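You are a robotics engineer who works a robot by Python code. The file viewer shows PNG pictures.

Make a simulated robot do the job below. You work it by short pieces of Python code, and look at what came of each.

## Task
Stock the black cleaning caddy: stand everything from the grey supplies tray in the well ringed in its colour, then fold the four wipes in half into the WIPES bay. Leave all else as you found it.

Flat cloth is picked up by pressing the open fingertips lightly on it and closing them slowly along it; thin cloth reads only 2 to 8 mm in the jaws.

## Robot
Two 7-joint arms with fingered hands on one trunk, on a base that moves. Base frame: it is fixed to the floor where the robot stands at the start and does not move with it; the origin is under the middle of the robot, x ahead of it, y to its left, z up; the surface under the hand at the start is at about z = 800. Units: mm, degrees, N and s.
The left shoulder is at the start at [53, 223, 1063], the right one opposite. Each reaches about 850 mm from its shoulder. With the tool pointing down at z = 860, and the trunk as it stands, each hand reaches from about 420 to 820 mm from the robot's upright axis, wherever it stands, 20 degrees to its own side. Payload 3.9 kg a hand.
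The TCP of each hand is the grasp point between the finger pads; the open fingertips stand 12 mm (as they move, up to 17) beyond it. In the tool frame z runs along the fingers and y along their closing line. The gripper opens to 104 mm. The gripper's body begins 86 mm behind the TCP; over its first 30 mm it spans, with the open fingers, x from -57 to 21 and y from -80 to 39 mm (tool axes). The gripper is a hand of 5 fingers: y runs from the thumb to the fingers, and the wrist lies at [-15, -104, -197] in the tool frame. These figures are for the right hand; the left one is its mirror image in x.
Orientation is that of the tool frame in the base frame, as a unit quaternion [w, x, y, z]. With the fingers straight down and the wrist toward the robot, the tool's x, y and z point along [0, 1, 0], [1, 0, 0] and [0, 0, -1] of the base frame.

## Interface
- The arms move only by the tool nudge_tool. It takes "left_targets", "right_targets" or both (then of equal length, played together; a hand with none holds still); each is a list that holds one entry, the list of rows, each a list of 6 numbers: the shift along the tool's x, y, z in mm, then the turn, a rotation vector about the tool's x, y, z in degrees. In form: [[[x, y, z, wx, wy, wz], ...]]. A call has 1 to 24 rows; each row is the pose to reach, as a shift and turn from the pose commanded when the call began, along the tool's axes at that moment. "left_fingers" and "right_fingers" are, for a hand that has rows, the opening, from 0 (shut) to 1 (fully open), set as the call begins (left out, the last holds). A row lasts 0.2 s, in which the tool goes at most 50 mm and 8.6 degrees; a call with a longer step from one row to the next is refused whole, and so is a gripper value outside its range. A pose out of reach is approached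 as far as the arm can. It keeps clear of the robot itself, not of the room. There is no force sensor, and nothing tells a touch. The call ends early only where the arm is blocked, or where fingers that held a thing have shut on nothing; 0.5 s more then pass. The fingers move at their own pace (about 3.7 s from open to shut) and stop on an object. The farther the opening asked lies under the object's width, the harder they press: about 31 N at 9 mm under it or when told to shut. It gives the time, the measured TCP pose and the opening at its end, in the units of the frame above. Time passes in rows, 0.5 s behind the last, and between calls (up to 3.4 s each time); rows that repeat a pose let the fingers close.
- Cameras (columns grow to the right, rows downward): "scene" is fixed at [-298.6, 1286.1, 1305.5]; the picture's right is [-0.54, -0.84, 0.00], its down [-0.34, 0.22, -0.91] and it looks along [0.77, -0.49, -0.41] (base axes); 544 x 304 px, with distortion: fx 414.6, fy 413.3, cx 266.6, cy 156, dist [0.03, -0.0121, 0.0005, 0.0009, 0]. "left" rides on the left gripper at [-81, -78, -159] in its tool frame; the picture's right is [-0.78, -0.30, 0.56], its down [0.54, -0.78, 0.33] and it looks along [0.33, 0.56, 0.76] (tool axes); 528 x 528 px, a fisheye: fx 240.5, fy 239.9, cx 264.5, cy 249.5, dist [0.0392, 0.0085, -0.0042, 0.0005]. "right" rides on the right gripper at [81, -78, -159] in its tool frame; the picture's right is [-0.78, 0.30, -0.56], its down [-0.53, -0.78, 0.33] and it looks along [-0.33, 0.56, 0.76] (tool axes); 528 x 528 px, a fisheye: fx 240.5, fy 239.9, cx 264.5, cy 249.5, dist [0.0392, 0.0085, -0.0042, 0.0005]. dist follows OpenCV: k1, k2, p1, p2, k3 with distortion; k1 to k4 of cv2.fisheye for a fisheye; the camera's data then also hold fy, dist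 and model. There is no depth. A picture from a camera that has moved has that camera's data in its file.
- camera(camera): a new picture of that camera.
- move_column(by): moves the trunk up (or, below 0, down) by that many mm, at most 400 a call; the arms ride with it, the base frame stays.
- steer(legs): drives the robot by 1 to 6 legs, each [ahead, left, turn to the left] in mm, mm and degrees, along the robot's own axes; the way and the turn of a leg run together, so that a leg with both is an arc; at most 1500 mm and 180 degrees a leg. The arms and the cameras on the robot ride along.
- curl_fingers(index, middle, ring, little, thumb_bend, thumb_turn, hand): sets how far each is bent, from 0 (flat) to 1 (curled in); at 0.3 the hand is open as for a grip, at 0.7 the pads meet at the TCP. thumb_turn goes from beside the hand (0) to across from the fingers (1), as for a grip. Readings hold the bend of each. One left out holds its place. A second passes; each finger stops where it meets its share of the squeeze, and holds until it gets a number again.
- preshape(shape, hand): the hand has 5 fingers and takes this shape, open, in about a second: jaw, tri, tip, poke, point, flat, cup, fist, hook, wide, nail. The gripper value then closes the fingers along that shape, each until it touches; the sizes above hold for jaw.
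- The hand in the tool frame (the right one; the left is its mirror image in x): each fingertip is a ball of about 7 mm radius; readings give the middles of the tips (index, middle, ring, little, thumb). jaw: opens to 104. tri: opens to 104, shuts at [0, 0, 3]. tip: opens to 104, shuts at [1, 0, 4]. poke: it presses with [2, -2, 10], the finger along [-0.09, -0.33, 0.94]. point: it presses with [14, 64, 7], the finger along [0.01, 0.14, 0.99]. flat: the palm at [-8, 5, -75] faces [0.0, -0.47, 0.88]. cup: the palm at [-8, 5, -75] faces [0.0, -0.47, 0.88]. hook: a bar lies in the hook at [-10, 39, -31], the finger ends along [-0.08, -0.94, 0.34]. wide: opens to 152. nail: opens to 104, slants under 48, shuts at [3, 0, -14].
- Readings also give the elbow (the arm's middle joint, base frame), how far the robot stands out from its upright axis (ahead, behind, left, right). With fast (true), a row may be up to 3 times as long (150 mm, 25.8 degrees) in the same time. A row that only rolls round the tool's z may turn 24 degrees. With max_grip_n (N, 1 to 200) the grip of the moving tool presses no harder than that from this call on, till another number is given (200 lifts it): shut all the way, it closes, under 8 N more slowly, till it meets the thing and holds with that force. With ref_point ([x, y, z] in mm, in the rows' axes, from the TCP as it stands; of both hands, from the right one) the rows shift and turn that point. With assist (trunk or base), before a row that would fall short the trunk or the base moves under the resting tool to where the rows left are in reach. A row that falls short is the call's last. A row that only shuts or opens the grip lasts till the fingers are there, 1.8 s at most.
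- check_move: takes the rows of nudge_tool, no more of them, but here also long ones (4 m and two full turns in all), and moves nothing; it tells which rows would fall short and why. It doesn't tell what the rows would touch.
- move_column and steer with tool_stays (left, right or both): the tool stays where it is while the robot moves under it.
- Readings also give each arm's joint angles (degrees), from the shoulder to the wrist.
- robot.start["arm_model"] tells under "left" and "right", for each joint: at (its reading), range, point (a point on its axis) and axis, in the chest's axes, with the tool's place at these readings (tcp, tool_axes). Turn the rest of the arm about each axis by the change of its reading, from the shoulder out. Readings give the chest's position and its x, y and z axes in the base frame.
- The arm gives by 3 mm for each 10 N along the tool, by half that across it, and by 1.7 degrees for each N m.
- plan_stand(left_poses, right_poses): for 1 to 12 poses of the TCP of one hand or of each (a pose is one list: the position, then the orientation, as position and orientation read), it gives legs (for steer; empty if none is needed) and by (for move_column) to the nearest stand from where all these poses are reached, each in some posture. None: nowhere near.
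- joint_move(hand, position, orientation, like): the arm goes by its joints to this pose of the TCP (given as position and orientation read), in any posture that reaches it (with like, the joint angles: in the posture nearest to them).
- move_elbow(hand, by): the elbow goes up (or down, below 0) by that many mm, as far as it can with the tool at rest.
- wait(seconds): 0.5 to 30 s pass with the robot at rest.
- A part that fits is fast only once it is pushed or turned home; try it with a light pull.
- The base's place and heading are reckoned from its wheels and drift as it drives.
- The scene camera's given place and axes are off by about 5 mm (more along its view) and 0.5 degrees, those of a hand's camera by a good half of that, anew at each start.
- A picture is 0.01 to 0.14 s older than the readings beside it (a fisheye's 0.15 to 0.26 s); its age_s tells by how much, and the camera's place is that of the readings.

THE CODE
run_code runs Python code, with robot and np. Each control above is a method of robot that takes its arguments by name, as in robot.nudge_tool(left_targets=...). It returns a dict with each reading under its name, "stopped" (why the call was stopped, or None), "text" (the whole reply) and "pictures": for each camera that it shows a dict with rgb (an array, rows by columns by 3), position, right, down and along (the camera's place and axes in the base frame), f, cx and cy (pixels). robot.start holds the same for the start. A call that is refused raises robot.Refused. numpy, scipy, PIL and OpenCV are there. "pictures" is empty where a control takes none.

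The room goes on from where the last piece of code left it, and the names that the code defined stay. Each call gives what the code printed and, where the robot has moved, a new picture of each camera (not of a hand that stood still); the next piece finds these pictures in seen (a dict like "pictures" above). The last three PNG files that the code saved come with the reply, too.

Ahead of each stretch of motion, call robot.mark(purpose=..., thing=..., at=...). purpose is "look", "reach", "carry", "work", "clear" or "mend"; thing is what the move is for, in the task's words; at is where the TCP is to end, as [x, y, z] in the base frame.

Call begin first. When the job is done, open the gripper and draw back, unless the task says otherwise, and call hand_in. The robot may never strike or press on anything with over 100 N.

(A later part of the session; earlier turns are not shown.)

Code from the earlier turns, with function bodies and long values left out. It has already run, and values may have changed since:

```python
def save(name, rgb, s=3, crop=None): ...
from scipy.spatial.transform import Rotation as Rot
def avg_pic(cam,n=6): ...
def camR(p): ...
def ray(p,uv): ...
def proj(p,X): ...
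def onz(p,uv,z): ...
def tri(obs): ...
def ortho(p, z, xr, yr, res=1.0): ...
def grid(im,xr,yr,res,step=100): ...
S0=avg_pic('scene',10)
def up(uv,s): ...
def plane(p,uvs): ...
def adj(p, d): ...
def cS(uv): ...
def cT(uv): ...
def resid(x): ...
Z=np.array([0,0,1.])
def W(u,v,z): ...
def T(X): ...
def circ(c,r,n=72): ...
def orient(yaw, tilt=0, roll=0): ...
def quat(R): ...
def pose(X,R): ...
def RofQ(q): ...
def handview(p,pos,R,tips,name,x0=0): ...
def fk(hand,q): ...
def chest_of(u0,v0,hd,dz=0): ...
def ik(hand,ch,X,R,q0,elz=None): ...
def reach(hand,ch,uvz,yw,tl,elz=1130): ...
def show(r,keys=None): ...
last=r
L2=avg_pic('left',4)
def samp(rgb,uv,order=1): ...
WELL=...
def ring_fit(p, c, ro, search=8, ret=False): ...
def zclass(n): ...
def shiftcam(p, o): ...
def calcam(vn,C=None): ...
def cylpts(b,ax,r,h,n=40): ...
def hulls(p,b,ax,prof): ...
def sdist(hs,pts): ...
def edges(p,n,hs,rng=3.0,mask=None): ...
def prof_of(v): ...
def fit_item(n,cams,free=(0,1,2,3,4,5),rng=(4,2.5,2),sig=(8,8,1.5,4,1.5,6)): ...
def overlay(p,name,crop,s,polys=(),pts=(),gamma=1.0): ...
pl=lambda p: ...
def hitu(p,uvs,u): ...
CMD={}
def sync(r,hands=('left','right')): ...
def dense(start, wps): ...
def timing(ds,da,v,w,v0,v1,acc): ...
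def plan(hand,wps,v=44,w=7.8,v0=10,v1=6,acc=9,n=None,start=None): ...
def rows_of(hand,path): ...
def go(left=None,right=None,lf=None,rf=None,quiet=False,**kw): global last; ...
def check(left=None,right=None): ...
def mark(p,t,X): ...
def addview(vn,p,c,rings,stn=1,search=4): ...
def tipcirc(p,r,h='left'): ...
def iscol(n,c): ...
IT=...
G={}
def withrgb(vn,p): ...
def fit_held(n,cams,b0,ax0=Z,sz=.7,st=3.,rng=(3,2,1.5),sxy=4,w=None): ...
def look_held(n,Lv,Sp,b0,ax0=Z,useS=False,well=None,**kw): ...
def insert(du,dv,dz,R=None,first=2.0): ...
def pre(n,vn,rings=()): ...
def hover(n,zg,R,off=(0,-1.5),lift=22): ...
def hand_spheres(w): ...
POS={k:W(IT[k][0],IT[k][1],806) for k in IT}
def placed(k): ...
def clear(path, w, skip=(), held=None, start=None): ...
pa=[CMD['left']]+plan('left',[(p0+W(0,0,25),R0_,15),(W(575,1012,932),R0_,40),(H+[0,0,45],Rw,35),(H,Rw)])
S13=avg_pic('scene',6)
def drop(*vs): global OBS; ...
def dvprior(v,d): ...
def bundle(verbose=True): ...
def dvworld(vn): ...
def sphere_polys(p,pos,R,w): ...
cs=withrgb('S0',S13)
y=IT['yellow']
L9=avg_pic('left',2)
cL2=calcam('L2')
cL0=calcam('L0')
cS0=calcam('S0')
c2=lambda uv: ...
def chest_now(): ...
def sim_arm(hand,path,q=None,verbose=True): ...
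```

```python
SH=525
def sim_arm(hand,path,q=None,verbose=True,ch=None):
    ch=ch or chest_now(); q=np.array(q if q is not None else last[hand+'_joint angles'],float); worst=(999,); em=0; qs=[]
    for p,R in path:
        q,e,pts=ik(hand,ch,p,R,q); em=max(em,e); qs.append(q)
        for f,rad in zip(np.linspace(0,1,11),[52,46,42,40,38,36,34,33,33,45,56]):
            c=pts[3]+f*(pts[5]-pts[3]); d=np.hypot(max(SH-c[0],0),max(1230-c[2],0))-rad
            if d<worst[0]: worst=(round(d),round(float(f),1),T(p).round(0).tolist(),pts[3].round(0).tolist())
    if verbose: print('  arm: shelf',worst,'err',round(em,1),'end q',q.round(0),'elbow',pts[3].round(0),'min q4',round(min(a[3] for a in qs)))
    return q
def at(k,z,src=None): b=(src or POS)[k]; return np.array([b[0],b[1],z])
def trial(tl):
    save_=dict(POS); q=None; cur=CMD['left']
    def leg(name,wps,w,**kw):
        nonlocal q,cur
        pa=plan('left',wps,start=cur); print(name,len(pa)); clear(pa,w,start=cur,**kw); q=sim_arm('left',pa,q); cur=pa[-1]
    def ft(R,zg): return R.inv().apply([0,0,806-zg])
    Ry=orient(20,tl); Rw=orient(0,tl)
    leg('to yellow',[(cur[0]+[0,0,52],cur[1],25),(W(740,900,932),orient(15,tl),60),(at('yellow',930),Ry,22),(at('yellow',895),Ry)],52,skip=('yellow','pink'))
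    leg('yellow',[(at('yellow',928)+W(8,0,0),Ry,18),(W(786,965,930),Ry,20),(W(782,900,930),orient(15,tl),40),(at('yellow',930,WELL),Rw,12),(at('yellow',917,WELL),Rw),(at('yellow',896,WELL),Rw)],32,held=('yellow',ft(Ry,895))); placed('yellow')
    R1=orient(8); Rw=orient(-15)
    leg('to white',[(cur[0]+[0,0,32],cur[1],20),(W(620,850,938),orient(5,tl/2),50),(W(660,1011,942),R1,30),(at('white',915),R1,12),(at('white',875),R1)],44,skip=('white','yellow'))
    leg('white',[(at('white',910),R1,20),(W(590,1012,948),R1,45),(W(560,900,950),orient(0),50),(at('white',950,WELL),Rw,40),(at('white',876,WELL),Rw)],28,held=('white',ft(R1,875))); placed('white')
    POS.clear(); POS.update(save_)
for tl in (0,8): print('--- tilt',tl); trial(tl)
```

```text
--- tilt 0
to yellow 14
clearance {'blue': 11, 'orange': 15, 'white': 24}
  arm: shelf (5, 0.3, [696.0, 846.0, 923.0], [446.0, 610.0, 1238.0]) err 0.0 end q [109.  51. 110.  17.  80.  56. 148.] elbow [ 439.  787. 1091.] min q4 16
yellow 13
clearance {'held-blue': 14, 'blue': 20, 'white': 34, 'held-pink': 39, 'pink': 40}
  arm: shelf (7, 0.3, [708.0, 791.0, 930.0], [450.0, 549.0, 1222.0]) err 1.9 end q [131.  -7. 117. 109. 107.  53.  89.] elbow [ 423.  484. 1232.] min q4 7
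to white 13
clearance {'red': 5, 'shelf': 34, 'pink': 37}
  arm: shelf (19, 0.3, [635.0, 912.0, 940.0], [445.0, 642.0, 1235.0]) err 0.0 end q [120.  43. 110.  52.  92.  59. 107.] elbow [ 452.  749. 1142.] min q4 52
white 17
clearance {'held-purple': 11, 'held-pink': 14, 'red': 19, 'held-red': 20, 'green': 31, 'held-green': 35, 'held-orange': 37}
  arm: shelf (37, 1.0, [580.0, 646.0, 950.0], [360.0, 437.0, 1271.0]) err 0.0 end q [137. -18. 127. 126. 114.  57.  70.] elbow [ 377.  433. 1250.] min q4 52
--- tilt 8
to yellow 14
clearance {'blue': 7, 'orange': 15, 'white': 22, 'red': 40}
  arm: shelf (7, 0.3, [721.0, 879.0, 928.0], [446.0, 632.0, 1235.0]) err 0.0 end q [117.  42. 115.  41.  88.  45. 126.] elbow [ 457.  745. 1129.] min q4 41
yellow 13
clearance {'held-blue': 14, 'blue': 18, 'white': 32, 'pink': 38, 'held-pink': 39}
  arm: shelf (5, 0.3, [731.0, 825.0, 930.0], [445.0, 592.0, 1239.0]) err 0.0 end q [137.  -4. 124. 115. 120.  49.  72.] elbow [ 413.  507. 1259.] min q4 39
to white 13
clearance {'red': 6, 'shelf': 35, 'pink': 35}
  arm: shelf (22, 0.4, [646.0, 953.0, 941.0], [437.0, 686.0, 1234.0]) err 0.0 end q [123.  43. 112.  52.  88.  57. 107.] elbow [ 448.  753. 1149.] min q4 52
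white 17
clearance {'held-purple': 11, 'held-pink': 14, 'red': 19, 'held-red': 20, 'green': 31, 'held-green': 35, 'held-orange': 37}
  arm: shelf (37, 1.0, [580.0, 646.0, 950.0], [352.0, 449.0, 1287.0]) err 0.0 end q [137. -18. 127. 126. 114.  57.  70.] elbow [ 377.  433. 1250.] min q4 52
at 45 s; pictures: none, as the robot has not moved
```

```python
def ft(R,zg): return R.inv().apply([0,0,806-zg])
def lowered(by,q=None,cur=None):
    cur=cur or CMD['left']; ch=chest_now(); q=np.array(q if q is not None else last['left_joint angles'],float); z0=(ch[0]+ch[1]@fk('left',q)[2][3])[2]
    for z in np.linspace(z0,z0+by,8)[1:]: q,e,pts=ik('left',ch,*cur,q,z)
    print('elbow ->',pts[3].round(0),q.round(0),round(e,1)); return q
def trial(tl,by):
    save_=dict(POS); q=lowered(by); cur=CMD['left']
    def leg(name,wps,w,**kw):
        nonlocal q,cur
        pa=plan('left',wps,start=cur); print(name,len(pa),end=' '); clear(pa,w,start=cur,**kw); q=sim_arm('left',pa,q); cur=pa[-1]
    Ry=orient(15,tl); Rw=orient(-10,tl)
    leg('to yellow',[(cur[0]+[0,0,55],cur[1],25),(W(740,880,936),orient(5,tl),60),(at('yellow',936),Ry,22),(at('yellow',895),Ry)],52,skip=('yellow','pink'))
    leg('yellow',[(at('yellow',928)+W(8,0,0),Ry,18),(W(786,965,930),Ry,20),(W(782,900,930),orient(10,tl),40),(at('yellow',930,WELL),Rw,12),(at('yellow',917,WELL),Rw),(at('yellow',896,WELL),Rw)],32,held=('yellow',ft(Ry,895))); placed('yellow')
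    R1=orient(8); Rw=orient(-30)
    leg('to white',[(cur[0]+[0,0,34],cur[1],20),(W(620,850,945),orient(5,tl/2),50),(W(660,1011,945),R1,30),(at('white',915),R1,12),(at('white',875),R1)],44,skip=('white','yellow'))
    leg('white',[(at('white',910),R1,20),(W(590,1012,950),R1,45),(W(560,900,952),orient(0),50),(at('white',952,WELL),Rw,40),(at('white',876,WELL),Rw)],28,held=('white',ft(R1,875))); placed('white')
    R1=orient(0); Rw=orient(-25)
    leg('to red',[(cur[0]+[0,0,55],cur[1],30),(W(600,800,945),orient(-10),50),(at('red',946),R1,20),(at('red',914),R1)],58,skip=('white','red'))
    leg('red',[(at('red',944),R1,22),(W(730,780,944),orient(-10),60),(W(720,660,944),orient(-20),40),(at('red',944,WELL),Rw,8),(at('red',915,WELL),Rw)],40,held=('red',ft(R1,914))); placed('red')
    R1=orient(0); Rw=orient(-55)
    leg('to purple',[(cur[0]+[0,0,32],cur[1],18),(W(610,760,942),orient(-10),50),(at('purple',915),R1,30),(at('purple',859),R1)],50,skip=('purple','red'))
    leg('purple',[(at('purple',920),R1,30),(W(535,800,925),orient(-10),50),(W(530,600,925),orient(-40),50),(at('purple',915,WELL),Rw,25),(at('purple',860,WELL),Rw)],20,held=('purple',ft(R1,859))); placed('purple')
    R1=orient(5); Rw=orient(-35)
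    leg('to blue',[(cur[0]+[0,0,88],cur[1],30),(W(600,720,945),orient(-20),50),(at('blue',932),R1,20),(at('blue',899),R1)],44,skip=('purple','blue'))
    leg('blue',[(at('blue',935),R1,22),(W(735,700,945),orient(-15),60),(W(725,560,945),orient(-30),40),(at('blue',935,WELL),Rw,10),(at('blue',900,WELL),Rw)],20,held=('blue',ft(R1,899))); placed('blue')
    POS.clear(); POS.update(save_)
for tl,by in ((7,-70),(7,-130)): print('--- tilt',tl,by); trial(tl,by)
```

```text
--- tilt 7 -70
elbow -> [ 444.  491. 1201.] [125.  -5. 116. 120. 116.  70.  62.] 0.0
to yellow 14 clearance {'blue': 12, 'orange': 15, 'white': 21}
  arm: shelf (14, 0.0, [706.0, 842.0, 928.0], [465.0, 590.0, 1202.0]) err 0.0 end q [110.  44. 106.  36. 101.  53. 125.] elbow [ 458.  753. 1104.] min q4 36
yellow 13 clearance {'held-blue': 14, 'blue': 18, 'white': 31, 'pink': 39, 'held-pink': 39}
  arm: shelf (16, 0.0, [731.0, 825.0, 930.0], [468.0, 576.0, 1192.0]) err 0.0 end q [126.  -6. 113. 112. 118.  68.  74.] elbow [ 438.  487. 1209.] min q4 33
to white 13 clearance {'red': 11, 'shelf': 31, 'pink': 36}
  arm: shelf (16, 0.0, [635.0, 912.0, 945.0], [459.0, 629.0, 1213.0]) err 0.0 end q [115.  41. 105.  52.  99.  63. 107.] elbow [ 459.  742. 1127.] min q4 52
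white 17 clearance {'held-purple': 13, 'held-pink': 16, 'red': 19, 'held-red': 20, 'green': 33, 'held-green': 35, 'shelf': 35, 'held-orange': 39}
  arm: shelf (24, 0.0, [572.0, 945.0, 951.0], [450.0, 661.0, 1222.0]) err 0.0 end q [127. -18. 117. 122. 111.  76.  63.] elbow [ 402.  424. 1207.] min q4 52
to red 13 clearance {'yellow': 23, 'blue': 27, 'green': 29, 'shelf': 29, 'purple': 40}
  arm: shelf (18, 0.0, [626.0, 887.0, 946.0], [456.0, 624.0, 1219.0]) err 0.0 end q [125.  29. 101.  75.  99.  70.  90.] elbow [ 462.  684. 1185.] min q4 75
red 14 clearance {'held-blue': 25, 'held-purple': 26, 'held-yellow': 30, 'shelf': 31, 'held-white': 31, 'blue': 36, 'white': 36, 'yellow': 38}
  arm: shelf (10, 0.3, [725.0, 725.0, 944.0], [455.0, 525.0, 1202.0]) err 0.0 end q [127. -17. 113. 107. 106.  71.  81.] elbow [ 406.  432. 1210.] min q4 75
to purple 13 clearance {'yellow': 27, 'shelf': 29, 'white': 36}
  arm: shelf (18, 0.0, [592.0, 911.0, 922.0], [456.0, 645.0, 1215.0]) err 0.0 end q [125.  32. 104.  87. 104.  70.  74.] elbow [ 461.  698. 1178.] min q4 87
purple 17 clearance {'held-white': 19, 'held-green': 20, 'held-brown': 22, 'held-pink': 25, 'held-orange': 28, 'brown': 28, 'white': 33}
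  arm: shelf (20, 0.0, [570.0, 910.0, 922.0], [453.0, 646.0, 1221.0]) err 0.0 end q [135. -19. 134. 116. 103.  69.  52.] elbow [ 381.  428. 1241.] min q4 87
to blue 17 clearance {'red': 13, 'brown': 26, 'yellow': 28, 'shelf': 28}
  arm: shelf (5, 0.4, [677.0, 849.0, 937.0], [446.0, 620.0, 1238.0]) err 0.0 end q [123.  32. 111.  58.  90.  57. 109.] elbow [ 466.  695. 1167.] min q4 58
blue 15 clearance {'shelf': 30, 'held-red': 32, 'red': 33, 'held-purple': 38}
  arm: shelf (-5, 0.3, [734.0, 723.0, 944.0], [444.0, 545.0, 1231.0]) err 0.0 end q [137. -19. 133. 106. 101.  58.  78.] elbow [ 373.  427. 1249.] min q4 58
--- tilt 7 -130
elbow -> [ 453.  462. 1141.] [113.  -9. 107. 120. 121.  82.  69.] 0.0
to yellow 14 clearance {'blue': 12, 'orange': 15, 'white': 21}
  arm: shelf (30, 0.0, [678.0, 811.0, 922.0], [474.0, 545.0, 1165.0]) err 0.0 end q [106.  43.  98.  36. 111.  57. 126.] elbow [ 461.  750. 1090.] min q4 36
yellow 13 clearance {'held-blue': 14, 'blue': 18, 'white': 31, 'pink': 39, 'held-pink': 39}
  arm: shelf (35, 0.0, [708.0, 790.0, 930.0], [472.0, 529.0, 1160.0]) err 0.0 end q [116.  -9. 103. 112. 123.  78.  80.] elbow [ 449.  463. 1155.] min q4 33
to white 13 clearance {'red': 11, 'shelf': 31, 'pink': 36}
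  arm: shelf (21, 0.0, [627.0, 870.0, 945.0], [474.0, 576.0, 1178.0]) err 0.0 end q [109.  40.  99.  52. 109.  68. 109.] elbow [ 466.  735. 1104.] min q4 52
white 17 clearance {'held-purple': 13, 'held-pink': 16, 'red': 19, 'held-red': 20, 'green': 33, 'held-green': 35, 'shelf': 35, 'held-orange': 39}
  arm: shelf (16, 0.0, [563.0, 859.0, 952.0], [470.0, 582.0, 1189.0]) err 0.0 end q [127. -18. 117. 122. 111.  76.  63.] elbow [ 402.  424. 1207.] min q4 52
to red 13 clearance {'yellow': 23, 'blue': 27, 'green': 29, 'shelf': 29, 'purple': 40}
  arm: shelf (18, 0.0, [626.0, 887.0, 946.0], [456.0, 624.0, 1219.0]) err 0.0 end q [125.  29. 101.  75.  99.  70.  90.] elbow [ 462.  684. 1185.] min q4 75
red 14 clearance {'held-blue': 25, 'held-purple': 26, 'held-yellow': 30, 'shelf': 31, 'held-white': 31, 'blue': 36, 'white': 36, 'yellow': 38}
  arm: shelf (10, 0.3, [725.0, 725.0, 944.0], [455.0, 525.0, 1202.0]) err 0.0 end q [127. -17. 113. 107. 106.  71.  81.] elbow [ 406.  432. 1210.] min q4 75
to purple 13 clearance {'yellow': 27, 'shelf': 29, 'white': 36}
  arm: shelf (18, 0.0, [592.0, 911.0, 922.0], [456.0, 645.0, 1215.0]) err 0.0 end q [125.  32. 104.  87. 104.  70.  74.] elbow [ 461.  698. 1178.] min q4 87
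purple 17 clearance {'held-white': 19, 'held-green': 20, 'held-brown': 22, 'held-pink': 25, 'held-orange': 28, 'brown': 28, 'white': 33}
  arm: shelf (20, 0.0, [570.0, 910.0, 922.0], [453.0, 646.0, 1221.0]) err 0.0 end q [135. -19. 134. 116. 103.  69.  52.] elbow [ 381.  428. 1241.] min q4 87
to blue 17 clearance {'red': 13, 'brown': 26, 'yellow': 28, 'shelf': 28}
  arm: shelf (5, 0.4, [677.0, 849.0, 937.0], [446.0, 620.0, 1238.0]) err 0.0 end q [123.  32. 111.  58.  90.  57. 109.] elbow [ 466.  695. 1167.] min q4 58
blue 15 clearance {'shelf': 30, 'held-red': 32, 'red': 33, 'held-purple': 38}
  arm: shelf (-5, 0.3, [734.0, 723.0, 944.0], [444.0, 545.0, 1231.0]) err 0.0 end q [137. -19. 133. 106. 101.  58.  78.] elbow [ 373.  427. 1249.] min q4 58
at 45 s; pictures: none, as the robot has not moved
```

```python
_cn=chest_now
for dz,tl in((-70,10),):
    chest_now=lambda dz=dz:(_cn()[0]+[0,0,dz],_cn()[1]); print('--- trunk',dz); 
    q,e,pts=ik('left',chest_now(),*CMD['left'],np.array(last['left_joint angles'])); print(q.round(0),pts[3].round(0),e)
    trial(tl,-1)
chest_now=_cn
for X in (W(830,1030,900),W(850,1030,900),W(880,1030,900),W(830,1030,830),W(800,1030,1000)):
    print(T(X).round(0),robot.check_move(left_targets=[rows_of('left',[(W(640,850,950),orient(15,5)),(X,orient(15,5))])])['text'].split('\n')[0][:420])
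```

```text
--- trunk -70
[147.  -1. 121. 120.  97.  54.  67.] [ 383.  533. 1232.] 0.00012800754022056318
elbow -> [ 402.  502. 1200.] [139.  -6. 115. 120. 101.  64.  69.] 0.0
to yellow 14 clearance {'blue': 11, 'orange': 15, 'white': 20}
  arm: shelf (43, 0.3, [706.0, 842.0, 928.0], [434.0, 597.0, 1185.0]) err 0.0 end q [122.  42. 105.  38.  92.  53. 125.] elbow [ 449.  749. 1082.] min q4 36
yellow 13 clearance {'held-blue': 14, 'blue': 18, 'white': 30, 'pink': 39, 'held-pink': 39}
  arm: shelf (44, 0.3, [731.0, 825.0, 930.0], [439.0, 584.0, 1177.0]) err 0.0 end q [140.  -6. 114. 112. 108.  62.  76.] elbow [ 398.  502. 1204.] min q4 33
to white 13 clearance {'red': 10, 'shelf': 32, 'pink': 35}
  arm: shelf (33, 1.0, [657.0, 994.0, 944.0], [430.0, 717.0, 1157.0]) err 0.0 end q [128.  41. 103.  50.  86.  64. 113.] elbow [ 442.  747. 1104.] min q4 47
white 17 clearance {'held-purple': 13, 'held-pink': 16, 'red': 19, 'held-red': 20, 'green': 33, 'held-green': 35, 'shelf': 35, 'held-orange': 39}
  arm: shelf (31, 1.0, [581.0, 644.0, 951.0], [347.0, 450.0, 1222.0]) err 0.0 end q [140. -19. 117. 120.  98.  71.  71.] elbow [ 363.  437. 1198.] min q4 48
to red 13 clearance {'yellow': 23, 'blue': 27, 'green': 29, 'shelf': 29, 'purple': 40}
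  arm: shelf (31, 1.0, [626.0, 887.0, 946.0], [421.0, 630.0, 1201.0]) err 0.0 end q [137.  28.  99.  72.  86.  69.  97.] elbow [ 434.  689. 1166.] min q4 71
red 14 clearance {'held-blue': 25, 'held-purple': 26, 'held-yellow': 30, 'shelf': 31, 'held-white': 31, 'blue': 36, 'white': 36, 'yellow': 38}
  arm: shelf (30, 0.4, [725.0, 725.0, 944.0], [431.0, 538.0, 1179.0]) err 0.0 end q [138. -16. 115. 104.  93.  69.  88.] elbow [ 377.  447. 1192.] min q4 71
to purple 13 clearance {'yellow': 27, 'shelf': 29, 'white': 36}
  arm: shelf (31, 1.0, [649.0, 626.0, 946.0], [370.0, 454.0, 1204.0]) err 0.0 end q [139.  30. 101.  86.  89.  66.  80.] elbow [ 428.  700. 1171.] min q4 84
purple 17 clearance {'held-white': 19, 'held-green': 20, 'held-brown': 22, 'held-pink': 25, 'held-orange': 28, 'brown': 28, 'white': 33}
  arm: shelf (59, 1.0, [563.0, 551.0, 919.0], [309.0, 448.0, 1245.0]) err 0.0 end q [146. -19. 134. 115.  91.  69.  61.] elbow [ 344.  441. 1218.] min q4 84
to blue 17 clearance {'red': 13, 'brown': 26, 'yellow': 28, 'shelf': 28}
  arm: shelf (30, 1.0, [589.0, 577.0, 947.0], [318.0, 468.0, 1252.0]) err 0.0 end q [131.  31. 108.  55.  80.  60. 116.] elbow [ 449.  699. 1134.] min q4 54
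blue 15 clearance {'shelf': 30, 'held-red': 32, 'red': 33, 'held-purple': 38}
  arm: shelf (21, 0.4, [733.0, 679.0, 945.0], [414.0, 529.0, 1198.0]) err 0.0 end q [145. -20. 132. 103.  90.  59.  88.] elbow [ 344.  436. 1214.] min q4 54
[ 830. 1030.  900.] left hand would fall short: row 2 (row 2: the arm is stretched; short by 47.0 mm and 0.0 degrees; no clear posture reaches the last pose from here; it does with the base 71.0 mm ahead and 71.0 to the left; with assist the robot looks for a place from which the rows are in reach)
[ 850. 1030.  900.] left hand would fall short: row 2 (row 2: the arm is stretched; short by 63.0 mm and 0.0 degrees; no clear posture reaches the last pose from here; it does with the base 141.0 mm ahead and 141.0 to the left; with assist the robot looks for a place from which the rows are in reach)
[ 880. 1030.  900.] left hand would fall short: row 2 (row 2: the arm is stretched; short by 88.0 mm and 0.0 degrees; no clear posture reaches the last pose from here; it does with the base 141.0 mm ahead and 141.0 to the left; with assist the robot looks for a place from which the rows are in reach)
[ 830. 1030.  830.] left hand would fall short: row 2 (row 2: the arm is stretched; short by 51.0 mm and 0.0 degrees; no clear posture reaches the last pose from here; it does with the base 71.0 mm ahead and 71.0 to the left; with assist the robot looks for a place from which the rows are in reach)
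[ 800. 1030. 1000.] left hand would fall short: row 2 (row 2: the arm is stretched; short by 34.0 mm and 0.0 degrees; no clear posture reaches the last pose from here; it does with the base 71.0 mm ahead and 71.0 to the left; it does with the tool turned by [29.0, -8.0, 2.0] degrees about the base axes; with assist the robot looks for a place from which the rows are in reach)
at 45 s; pictures: scene
```

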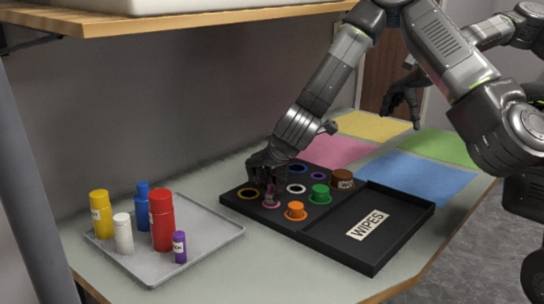

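```python
p0,R0_=CMD['left']
mark('clear','pink bottle',p0+W(15,25,62))
pa=[CMD['left']]+plan('left',[(p0+[0,0,40],R0_,15),(p0+W(15,25,62),orient(-8,3))])
r=go(pa,lf=50/102)
mark('reach','yellow can',at('yellow',895))
r=robot.move_column(by=-70,tool_stays='left'); last=r; show(r)
print(T(r['left_position']),T(CMD['left'][0]),T(r['left_elbow']),T(r['chest position']))
```

```text
left rows 6 t 47.8 at [597.6 730.3 908.8] err [-0.4  0.3  0.8] [-0.34 -0.27  0.16] open 51.0 elbow [ 387.  555. 1302.] q [147.4, 2.2, 122.1, 119.3, 103.8, 50.6, 65.4]
stopped None
t 49.7
left_position [383.2, 861.8, 909.1]
left_orientation [0.02, 0.659, 0.751, 0.02]
left_opening 51.0
left_shape tri
left_bend [0.5, 0.5, 0.95, 0.96, 0.51, 1.0]
left_fingertips [[-7.7, 32.4, 4.6], [9.0, 33.1, 3.8], [25.5, -7.0, -55.3], [35.9, -7.8, -61.6], [-0.4, -33.7, 2.8]]
left_joint angles [161.9, -4.5, 111.5, 119.9, 88.1, 57.1, 77.1]
left_elbow [220.0, 601.0, 1251.0]
right_position [363.2, 445.8, 889.0]
right_orientation [-0.001, 0.74, 0.673, -0.002]
right_opening 103.7
right_shape jaw
right_bend [0.3, 0.3, 0.3, 0.3, 0.3, 0.97]
right_fingertips [[6.1, 58.4, 2.7], [-11.1, 58.8, 5.3], [-28.3, 58.6, -0.2], [-42.9, 57.5, -19.1], [0.1, -59.4, 1.6]]
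right_joint angles [125.9, 5.9, -87.0, 112.4, -104.5, 97.3, -74.7]
right_elbow [297.0, 140.0, 1098.0]
trunk travel left (down, up) [-116.0, 275.0]
robot x, y, heading [-71.6, 412.2, -5.4]
stands out [510.0, 440.0, 560.0, 300.0]
chest position [-22.8, 407.9, 991.3]
chest axes [[0.9596, -0.0889, -0.267], [0.0919, 0.9958, -0.0013], [0.266, -0.0233, 0.9637]]
[597.02419721 730.13943048 909.1       ] [598.01370427 729.99852639 908.        ] [ 370.79033509  521.6469375  1251.        ] [ 85.64190794 399.45927653 991.3       ]
at 50 s; pictures: scene, right, left
```

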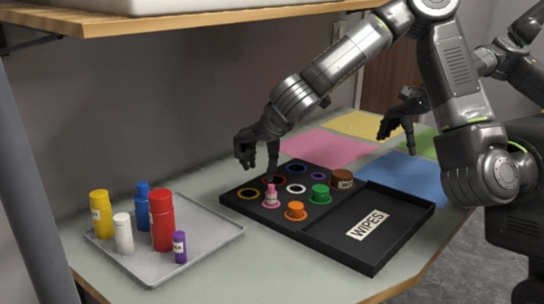

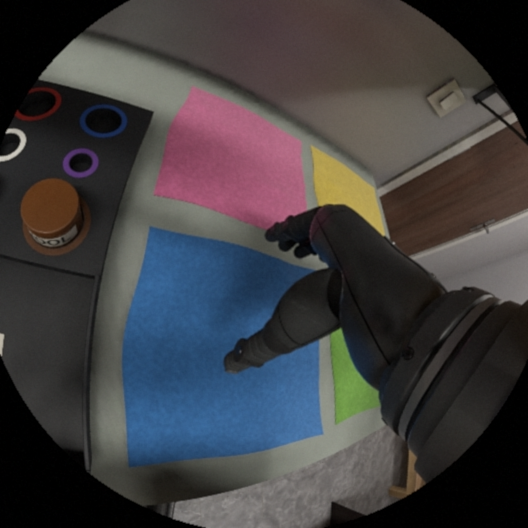

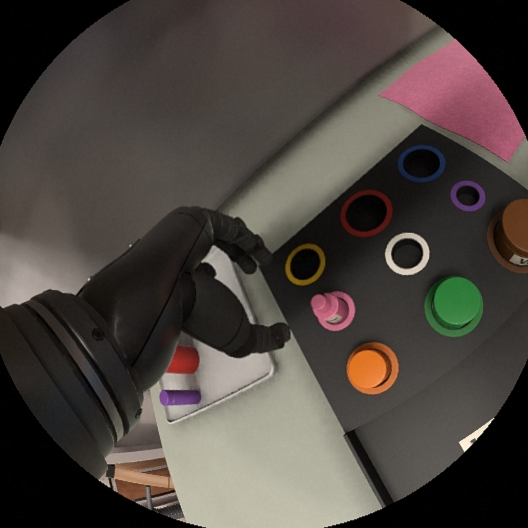

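```python
print(np.degrees((RofQ(last['left_orientation'])*CMD['left'][1].inv()).as_rotvec()))
sync(last,['right']); CMD['left']=(np.array(last['left_position'])-W(-.3,.2,.5),CMD['left'][1])
L15=avg_pic('left',3); R15=avg_pic('right',3); addview('L15',L15,'L',['blue','purple','red','white','yellow']); addview('R15',R15,'R',['blue','purple']); bundle()
def trial(tl):
    save_=dict(POS); q=None; cur=CMD['left']
    def leg(name,wps,w,**kw):
        nonlocal q,cur
        pa=plan('left',wps,start=cur); print(name,len(pa),end=' '); clear(pa,w,start=cur,**kw); q=sim_arm('left',pa,q); cur=pa[-1]
    Ry=orient(12,tl); Rw=orient(-20,tl)
    leg('to yellow',[(W(740,880,936),orient(5,tl),60),(at('yellow',938),Ry,22),(at('yellow',895),Ry)],52,skip=('yellow','pink'))
    leg('yellow',[(at('yellow',928)+W(8,0,0),Ry,18),(W(786,965,930),Ry,20),(W(782,900,930),orient(5,tl),40),(at('yellow',930,WELL),Rw,12),(at('yellow',917,WELL),Rw),(at('yellow',896,WELL),Rw)],32,held=('yellow',ft(Ry,895))); placed('yellow')
    R1=orient(8); Rw=orient(-45)
    leg('to white',[(cur[0]+[0,0,34],cur[1],20),(W(620,850,947),orient(-5,tl/2),50),(W(660,1011,947),R1,30),(at('white',915),R1,12),(at('white',875),R1)],44,skip=('white','yellow'))
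    leg('white',[(at('white',910),R1,20),(W(590,1012,950),R1,45),(W(570,900,952),orient(-10),50),(at('white',952,WELL),Rw,40),(at('white',876,WELL),Rw)],28,held=('white',ft(R1,875))); placed('white')
    R1=orient(0); Rw=orient(-35)
    leg('to red',[(cur[0]+[0,0,55],cur[1],30),(W(600,800,945),orient(-20),50),(at('red',946),R1,20),(at('red',914),R1)],58,skip=('white','red'))
    leg('red',[(at('red',944),R1,22),(W(730,780,944),orient(-15),60),(W(720,660,944),orient(-30),40),(at('red',944,WELL),Rw,8),(at('red',915,WELL),Rw)],40,held=('red',ft(R1,914))); placed('red')
    R1=orient(0); Rw=orient(-70)
    leg('to purple',[(cur[0]+[0,0,32],cur[1],18),(W(610,760,942),orient(-20),50),(at('purple',915),R1,30),(at('purple',859),R1)],50,skip=('purple','red'))
    leg('purple',[(at('purple',920),R1,30),(W(535,800,925),orient(-30),50),(W(530,600,925),orient(-65),50),(at('purple',915,WELL),Rw,25),(at('purple',860,WELL),Rw)],20,held=('purple',ft(R1,859))); placed('purple')
    R1=orient(5); Rw=orient(-50)
    leg('to blue',[(cur[0]+[0,0,88],cur[1],30),(W(600,720,945),orient(-35),50),(at('blue',932),R1,20),(at('blue',899),R1)],44,skip=('purple','blue'))
    leg('blue',[(at('blue',935),R1,22),(W(735,700,945),orient(-20),60),(W(725,560,945),orient(-45),40),(at('blue',935,WELL),Rw,10),(at('blue',900,WELL),Rw)],20,held=('blue',ft(R1,899))); placed('blue')
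    POS.clear(); POS.update(save_)
trial(4)
```

```text
[-0.17895449 -0.26134559  0.16078545]
L15 blue [-0.9  1. ] 26.2 48 0.06
L15 purple [-0.6  0.8] 16.3 48 0.06
L15 red [-0.9  0.7] 28.2 48 0.08
L15 white [-0.6  0.6] 19.8 48 0.07
L15 yellow [-0.9  0.3] 23.3 48 0.11
R15 blue [-1.8  1.8] 26.2 48 0.06
R15 purple [-1.3  1.8] 16.3 48 0.06
S [ 3.76  0.71 -2.65 -0.11  0.65 -0.39]
L [ 2.16 -0.52 -0.38 -0.43 -0.02 -0.22]
R [-0.9  -0.1  -1.06 -0.27  0.17  0.03]
z {'t': 800.9, 'r': 822.0, 'b': 825.0, 'f': 806.9} odo {0: array([-3.99007133, 12.48116366,  0.01405787])} rms 0.59
to yellow 12 clearance {'blue': 15, 'white': 21}
  arm: shelf (26, 0.3, [702.0, 840.0, 929.0], [439.0, 599.0, 1204.0]) err 0.0 end q [135.  47. 106.  32.  79.  60. 128.] elbow [ 461.  765. 1078.] min q4 27
yellow 13 clearance {'held-blue': 14, 'blue': 19, 'white': 32, 'held-pink': 39}
  arm: shelf (24, 0.4, [707.0, 790.0, 930.0], [432.0, 585.0, 1212.0]) err 0.0 end q [157.   1. 118. 109.  88.  60.  74.] elbow [ 402.  541. 1234.] min q4 24
to white 13 clearance {'red': 13, 'shelf': 29, 'pink': 38}
  arm: shelf (31, 1.0, [646.0, 954.0, 947.0], [428.0, 686.0, 1197.0]) err 0.0 end q [145.  41. 105.  55.  77.  61. 109.] elbow [ 452.  745. 1124.] min q4 52
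white 17 clearance {'held-purple': 13, 'held-pink': 16, 'red': 19, 'held-red': 20, 'shelf': 28, 'held-green': 35, 'green': 37, 'held-orange': 39, 'held-yellow': 39}
  arm: shelf (26, 1.0, [582.0, 642.0, 951.0], [345.0, 497.0, 1259.0]) err 0.0 end q [160.  -9. 123. 120.  83.  69.  58.] elbow [ 373.  490. 1240.] min q4 54
to red 13 clearance {'yellow': 24, 'blue': 27, 'shelf': 29, 'green': 35, 'purple': 40}
  arm: shelf (31, 1.0, [626.0, 886.0, 946.0], [416.0, 645.0, 1222.0]) err 0.0 end q [154.  29. 101.  75.  77.  65.  94.] elbow [ 435.  694. 1186.] min q4 74
red 14 clearance {'held-blue': 25, 'held-purple': 26, 'held-yellow': 30, 'shelf': 31, 'held-white': 31, 'blue': 36, 'yellow': 38, 'white': 39}
  arm: shelf (12, 0.4, [721.0, 684.0, 944.0], [427.0, 535.0, 1210.0]) err 0.0 end q [156. -10. 122. 106.  83.  67.  78.] elbow [ 384.  482. 1228.] min q4 74
to purple 13 clearance {'yellow': 27, 'shelf': 29, 'white': 39}
  arm: shelf (25, 0.6, [649.0, 626.0, 946.0], [374.0, 486.0, 1237.0]) err 0.0 end q [158.  32. 101.  88.  80.  60.  79.] elbow [ 420.  712. 1193.] min q4 86
purple 17 clearance {'held-white': 19, 'held-green': 21, 'held-brown': 22, 'held-pink': 25, 'held-orange': 28, 'brown': 33, 'white': 35}
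  arm: shelf (52, 0.6, [579.0, 525.0, 912.0], [346.0, 454.0, 1240.0]) err 0.0 end q [156. -15. 134. 115.  81.  75.  50.] elbow [ 372.  452. 1222.] min q4 86
to blue 17 clearance {'red': 14, 'shelf': 28, 'yellow': 28, 'brown': 33, 'white': 35}
  arm: shelf (24, 0.4, [678.0, 851.0, 937.0], [438.0, 626.0, 1204.0]) err 0.0 end q [142.  31. 106.  61.  80.  61. 111.] elbow [ 470.  686. 1141.] min q4 60
blue 16 clearance {'shelf': 30, 'held-red': 31, 'red': 34, 'held-purple': 38}
  arm: shelf (13, 0.4, [729.0, 614.0, 945.0], [421.0, 502.0, 1205.0]) err 0.0 end q [154. -17. 130. 105.  85.  70.  74.] elbow [ 375.  440. 1213.] min q4 60
at 50 s; pictures: none, as the robot has not moved
```

```python
n='yellow'; Ry=orient(14,4); G[n]=at(n,895)
pa=plan('left',[(W(740,880,936),orient(5,4),60),(at(n,940),Ry,24),(G[n],Ry)],v1=3); check(pa); clear(pa,52,skip=(n,'pink'))
mark('reach','yellow can',G[n])
r=go(pa)
pre(n,'L16');
```

```text
check: every row is in reach
left fingertips at the last pose, as now bent (base frame): [[504.0, 1188.0, 892.0], [497.0, 1204.0, 893.0], [450.0, 1196.0, 949.0], [444.0, 1205.0, 956.0], [443.0, 1163.0, 889.0]]
clearance {'blue': 16, 'white': 22}
left rows 13 t 52.7 at [ 767.5 1013.6  894.7] err [ 1.1  0.8 -0.3] [-0.2  -0.18 -0.04] open 51.0 elbow [ 464.  755. 1085.] q [134.9, 44.8, 104.4, 35.4, 80.5, 59.2, 128.6]
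in tool [ 0.  -6.8 88.7] [207]
at 53 s; pictures: scene, left, fl.png
```

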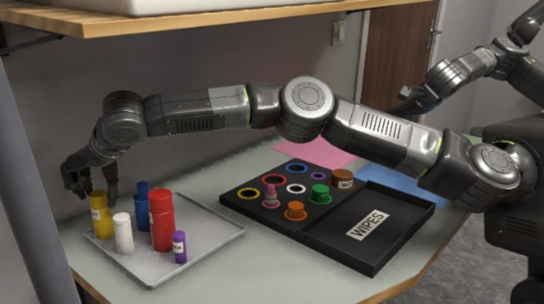

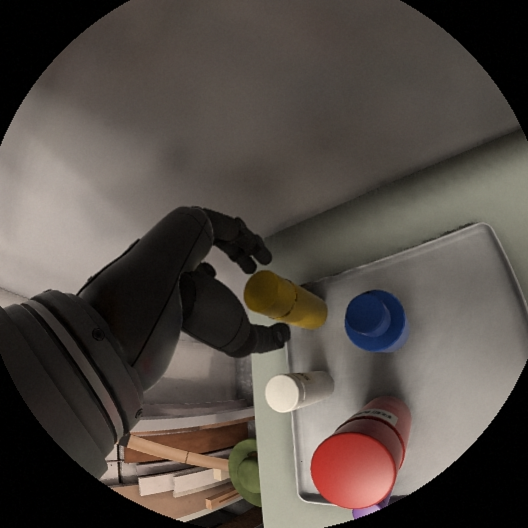

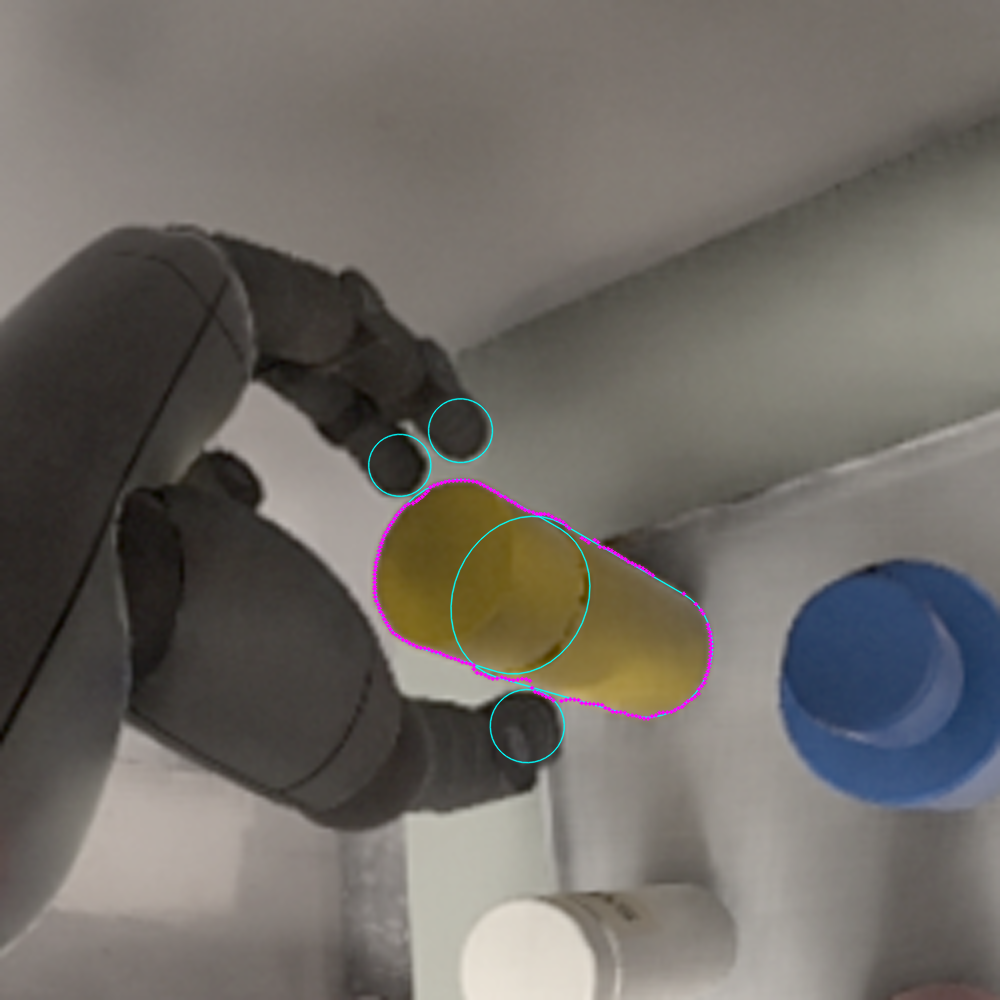

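```python
for k,vs in (('white',('S0','L12','L16')),('blue',('S0','L12','L16')),('red',('S0','L12','L16'))):
    v,c,E=fit_item(k,[calcam(q) for q in vs],sig=(8,8,.6,2,.6,6)); print(k,v.round(1),c); POS[k]=W(v[0],v[1],806)
Rw=orient(-15,4); H=hover(n,895,Rw,off=(0,-1.5),lift=23); p0,R0_=CMD['left']
pa=[CMD['left']]+plan('left',[(p0+W(6,0,32),Ry,18),(W(787,965,930),Ry,20),(W(782,900,930),orient(6,4),45),(H+[0,0,12],Rw,12),(H,Rw)],v1=3); check(pa); clear(pa,32,held=(n,ft(Ry,895))); sim_arm('left',pa)
mark('carry','yellow can',H-[0,0,22])
r=go(pa,lf=0,max_grip_n=13); show(r,['left_f'])
L17=avg_pic('left',4); S17=avg_pic('scene',6); addview('L17',L17,'L',['purple','blue','white','red']); bundle(False); print(T(dvworld('L17')))
b,ax=look_held(n,'L17',S17,np.array(last['left_position'])-[0,0,88.7]+dvworld('L17'),sz=.3,rng=(6,3,2,1.5))
```

```text
white [ 691.2 1011.4   15.3   66.1   14.8   75. ] [89, 21, 62]
blue [730.2 937.5  20.8  76.5  11.4 104.6] [84, 98, 141]
red [646.7 952.5  23.3  86.   22.  116.9] [124, 154, 210]
check: every row is in reach
left fingertips at the last pose, as now bent (base frame): [[476.0, 848.0, 915.0], [476.0, 865.0, 916.0], [432.0, 880.0, 972.0], [431.0, 891.0, 979.0], [410.0, 855.0, 912.0]]
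clearance {'held-blue': 14, 'blue': 18, 'white': 30}
  arm: shelf (24, 0.3, [712.0, 795.0, 930.0], [439.0, 576.0, 1205.0]) err 0.0 end q [157.  -4. 114. 109.  88.  61.  81.] elbow [ 397.  518. 1232.] min q4 29
left rows 14 t 57.2 at [653.7 707.9 917.3] err [ 0.7  0.1 -0.7] [-0.08  0.05  0.1 ] open 21.6 elbow [ 380.  536. 1248.] q [161.2, -1.4, 118.4, 109.2, 84.7, 55.5, 81.5]
left_fingertips [[-10.1, 18.5, 4.8], [8.3, 16.4, 4.2], [25.2, -5.1, -65.0], [37.5, -6.3, -70.0], [-0.1, -24.7, 2.5]]
L17 purple [0.7 0.5] 16.3 48 0.06
L17 blue [0.5 0.6] 26.2 48 0.06
L17 white [0.6 0.3] 19.8 48 0.06
L17 red [0.4 0.3] 28.3 48 0.07
[-0.45613283 -0.10187937  0.66023707]
yellow foot [653.8 710.7 829.3] off well [2.1 2.5 7.3] tilt [-1.6 -1.9] [158]
at 57 s; pictures: scene, left, held.png
```

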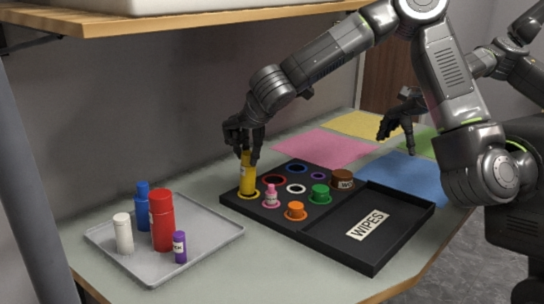

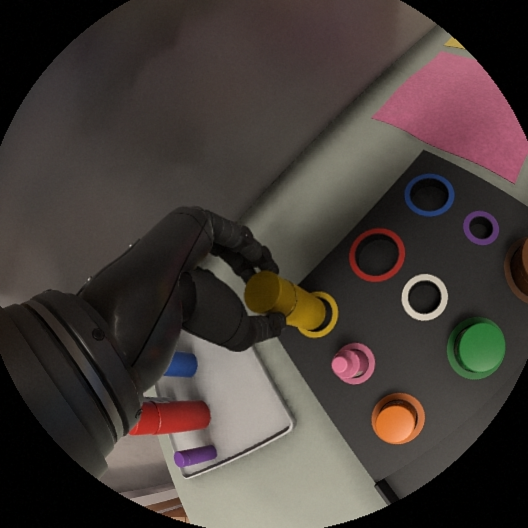

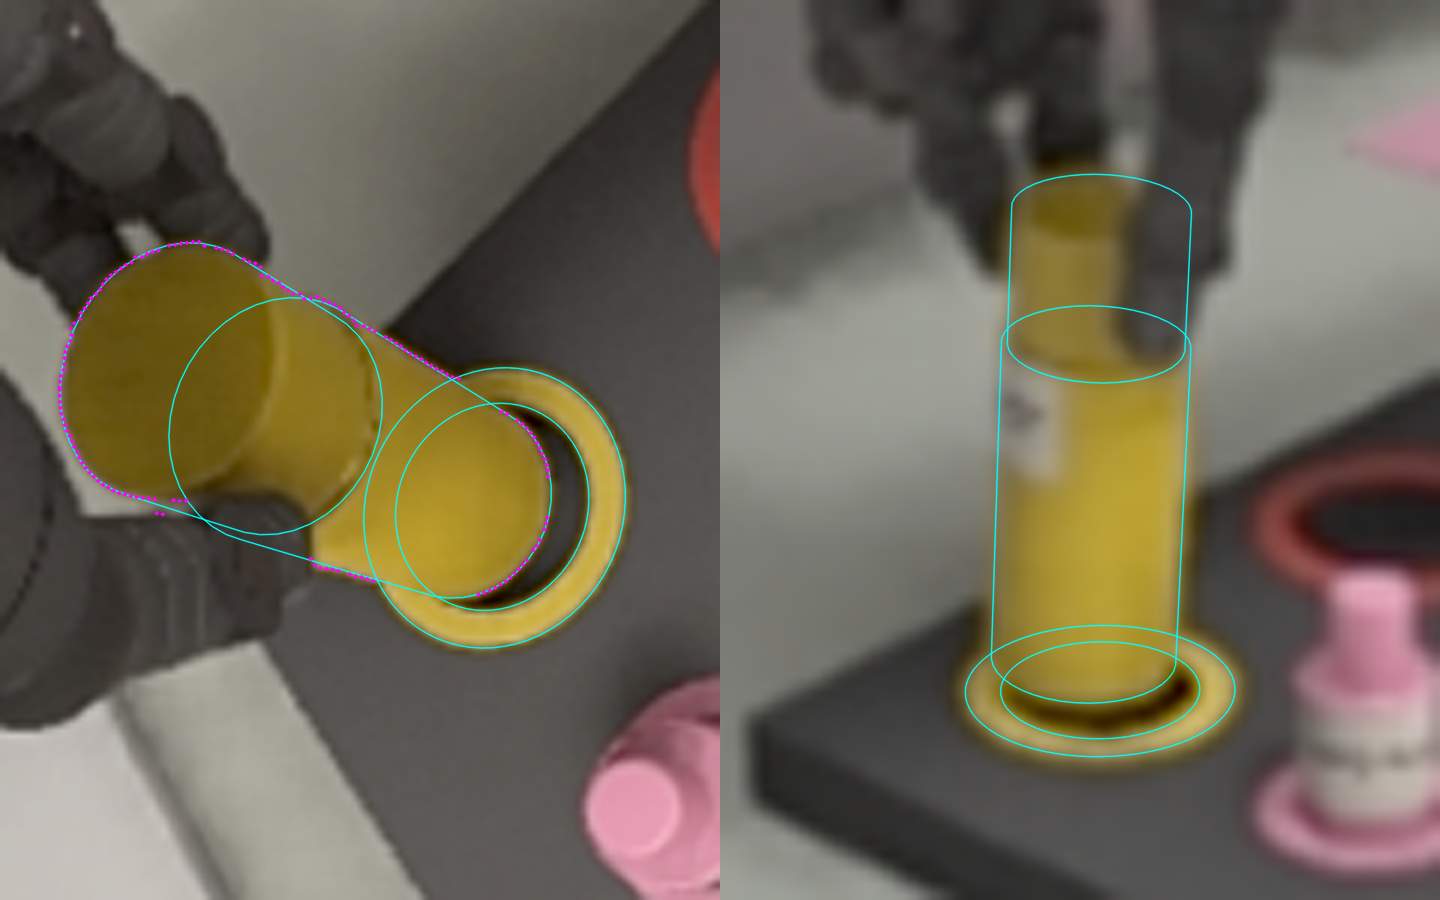

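```python
def insert2(du,dv,dz,tilt,L,first=1.5):
    # tilt: lean of the held thing's top along u, v (deg); L: TCP height over its foot
    p0,R0_=CMD['left']; a=W(*np.tan(np.radians(tilt)),1); a/=np.linalg.norm(a); Q=Rot.from_rotvec(np.cross(a,Z))
    X=p0-a*L+W(du,dv,0)+Z*L; R=Q*R0_
    pa=[(X+[0,0,-first],R)]+plan('left',[(X+[0,0,dz],R)],v=10,v0=3,v1=4,start=(X+[0,0,-first],R))
    return go(pa)
r=insert2(-2,-2.3,-21.3,(-1.1,-1.4),89); placed(n); show(r,['left_f'])
L9=avg_pic('left',2); save('l9.png',np.clip(255*(L9['rgb']/255.)**.6,0,255).astype(np.uint8),6,(220,230,370,370))
```

```text
left rows 4 t 58.3 at [653.2 707.7 896.4] err [ 0.5  0.1 -0.3] [-0.12 -0.15  0.05] open 21.6 elbow [ 391.  544. 1242.] q [159.6, 0.6, 119.7, 109.6, 86.7, 55.3, 79.5]
left_fingertips [[-10.1, 18.5, 4.8], [8.3, 16.4, 4.2], [25.2, -5.1, -65.0], [37.5, -6.3, -70.0], [-0.1, -24.7, 2.5]]
at 58 s; pictures: scene, left, l9.png
```

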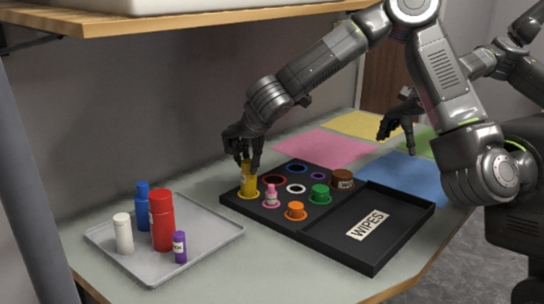

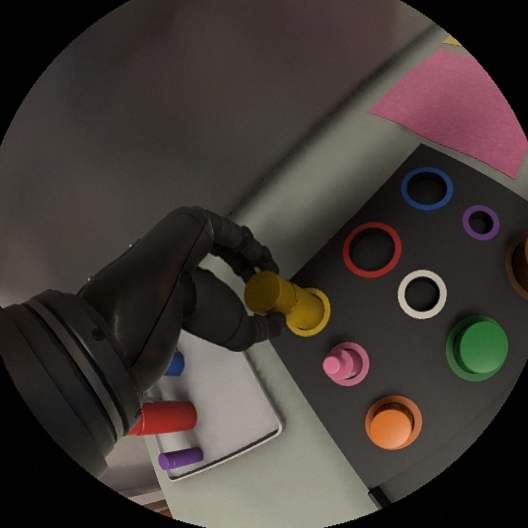

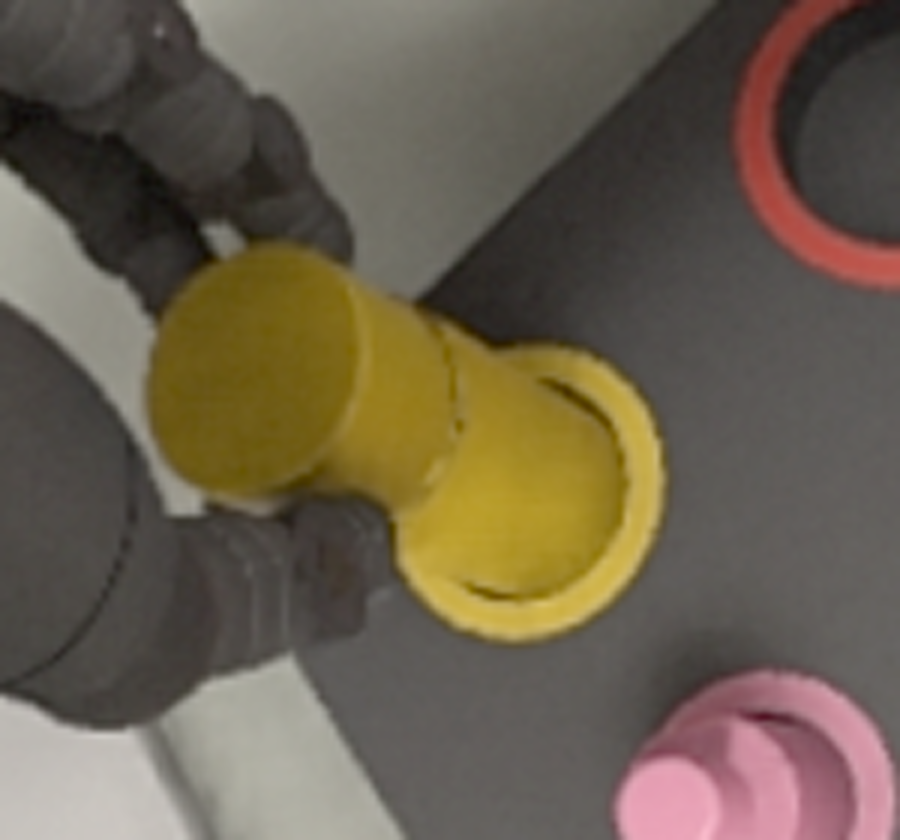

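```python
n='white'; R1=orient(0); G[n]=at(n,875); p0,R0_=CMD['left']
pa=[CMD['left']]+plan('left',[(p0+[0,0,36],R0_,20),(W(650,860,949),orient(-6,2),50),(at(n,949)+W(-2,4,0),R1,26),(at(n,905),R1,8),(G[n],R1)],v1=3); check(pa); clear(pa,46,skip=(n,'yellow')); sim_arm('left',pa)
mark('reach','white bottle',G[n])
r=go(pa,lf=47/102)
pre(n,'L18');
```

```text
check: every row is in reach
left fingertips at the last pose, as now bent (base frame): [[420.0, 1153.0, 869.0], [414.0, 1171.0, 870.0], [389.0, 1181.0, 939.0], [384.0, 1192.0, 944.0], [377.0, 1152.0, 871.0]]
clearance {'red': 15, 'shelf': 27, 'blue': 31, 'pink': 36}
  arm: shelf (28, 0.5, [655.0, 873.0, 948.0], [413.0, 640.0, 1227.0]) err 0.0 end q [147.  45. 108.  50.  72.  64. 104.] elbow [ 441.  765. 1122.] min q4 44
left rows 14 t 62.5 at [ 691.3 1011.6  874.3] err [ 0.1  0.2 -0.7] [0.   0.   0.23] open 47.5 elbow [ 454.  753. 1112.] q [141.6, 43.2, 101.7, 51.4, 82.6, 68.4, 102.7]
in tool [ 0.6 -1.4 68.3] [13]
at 63 s; pictures: scene, left, fl.png
```

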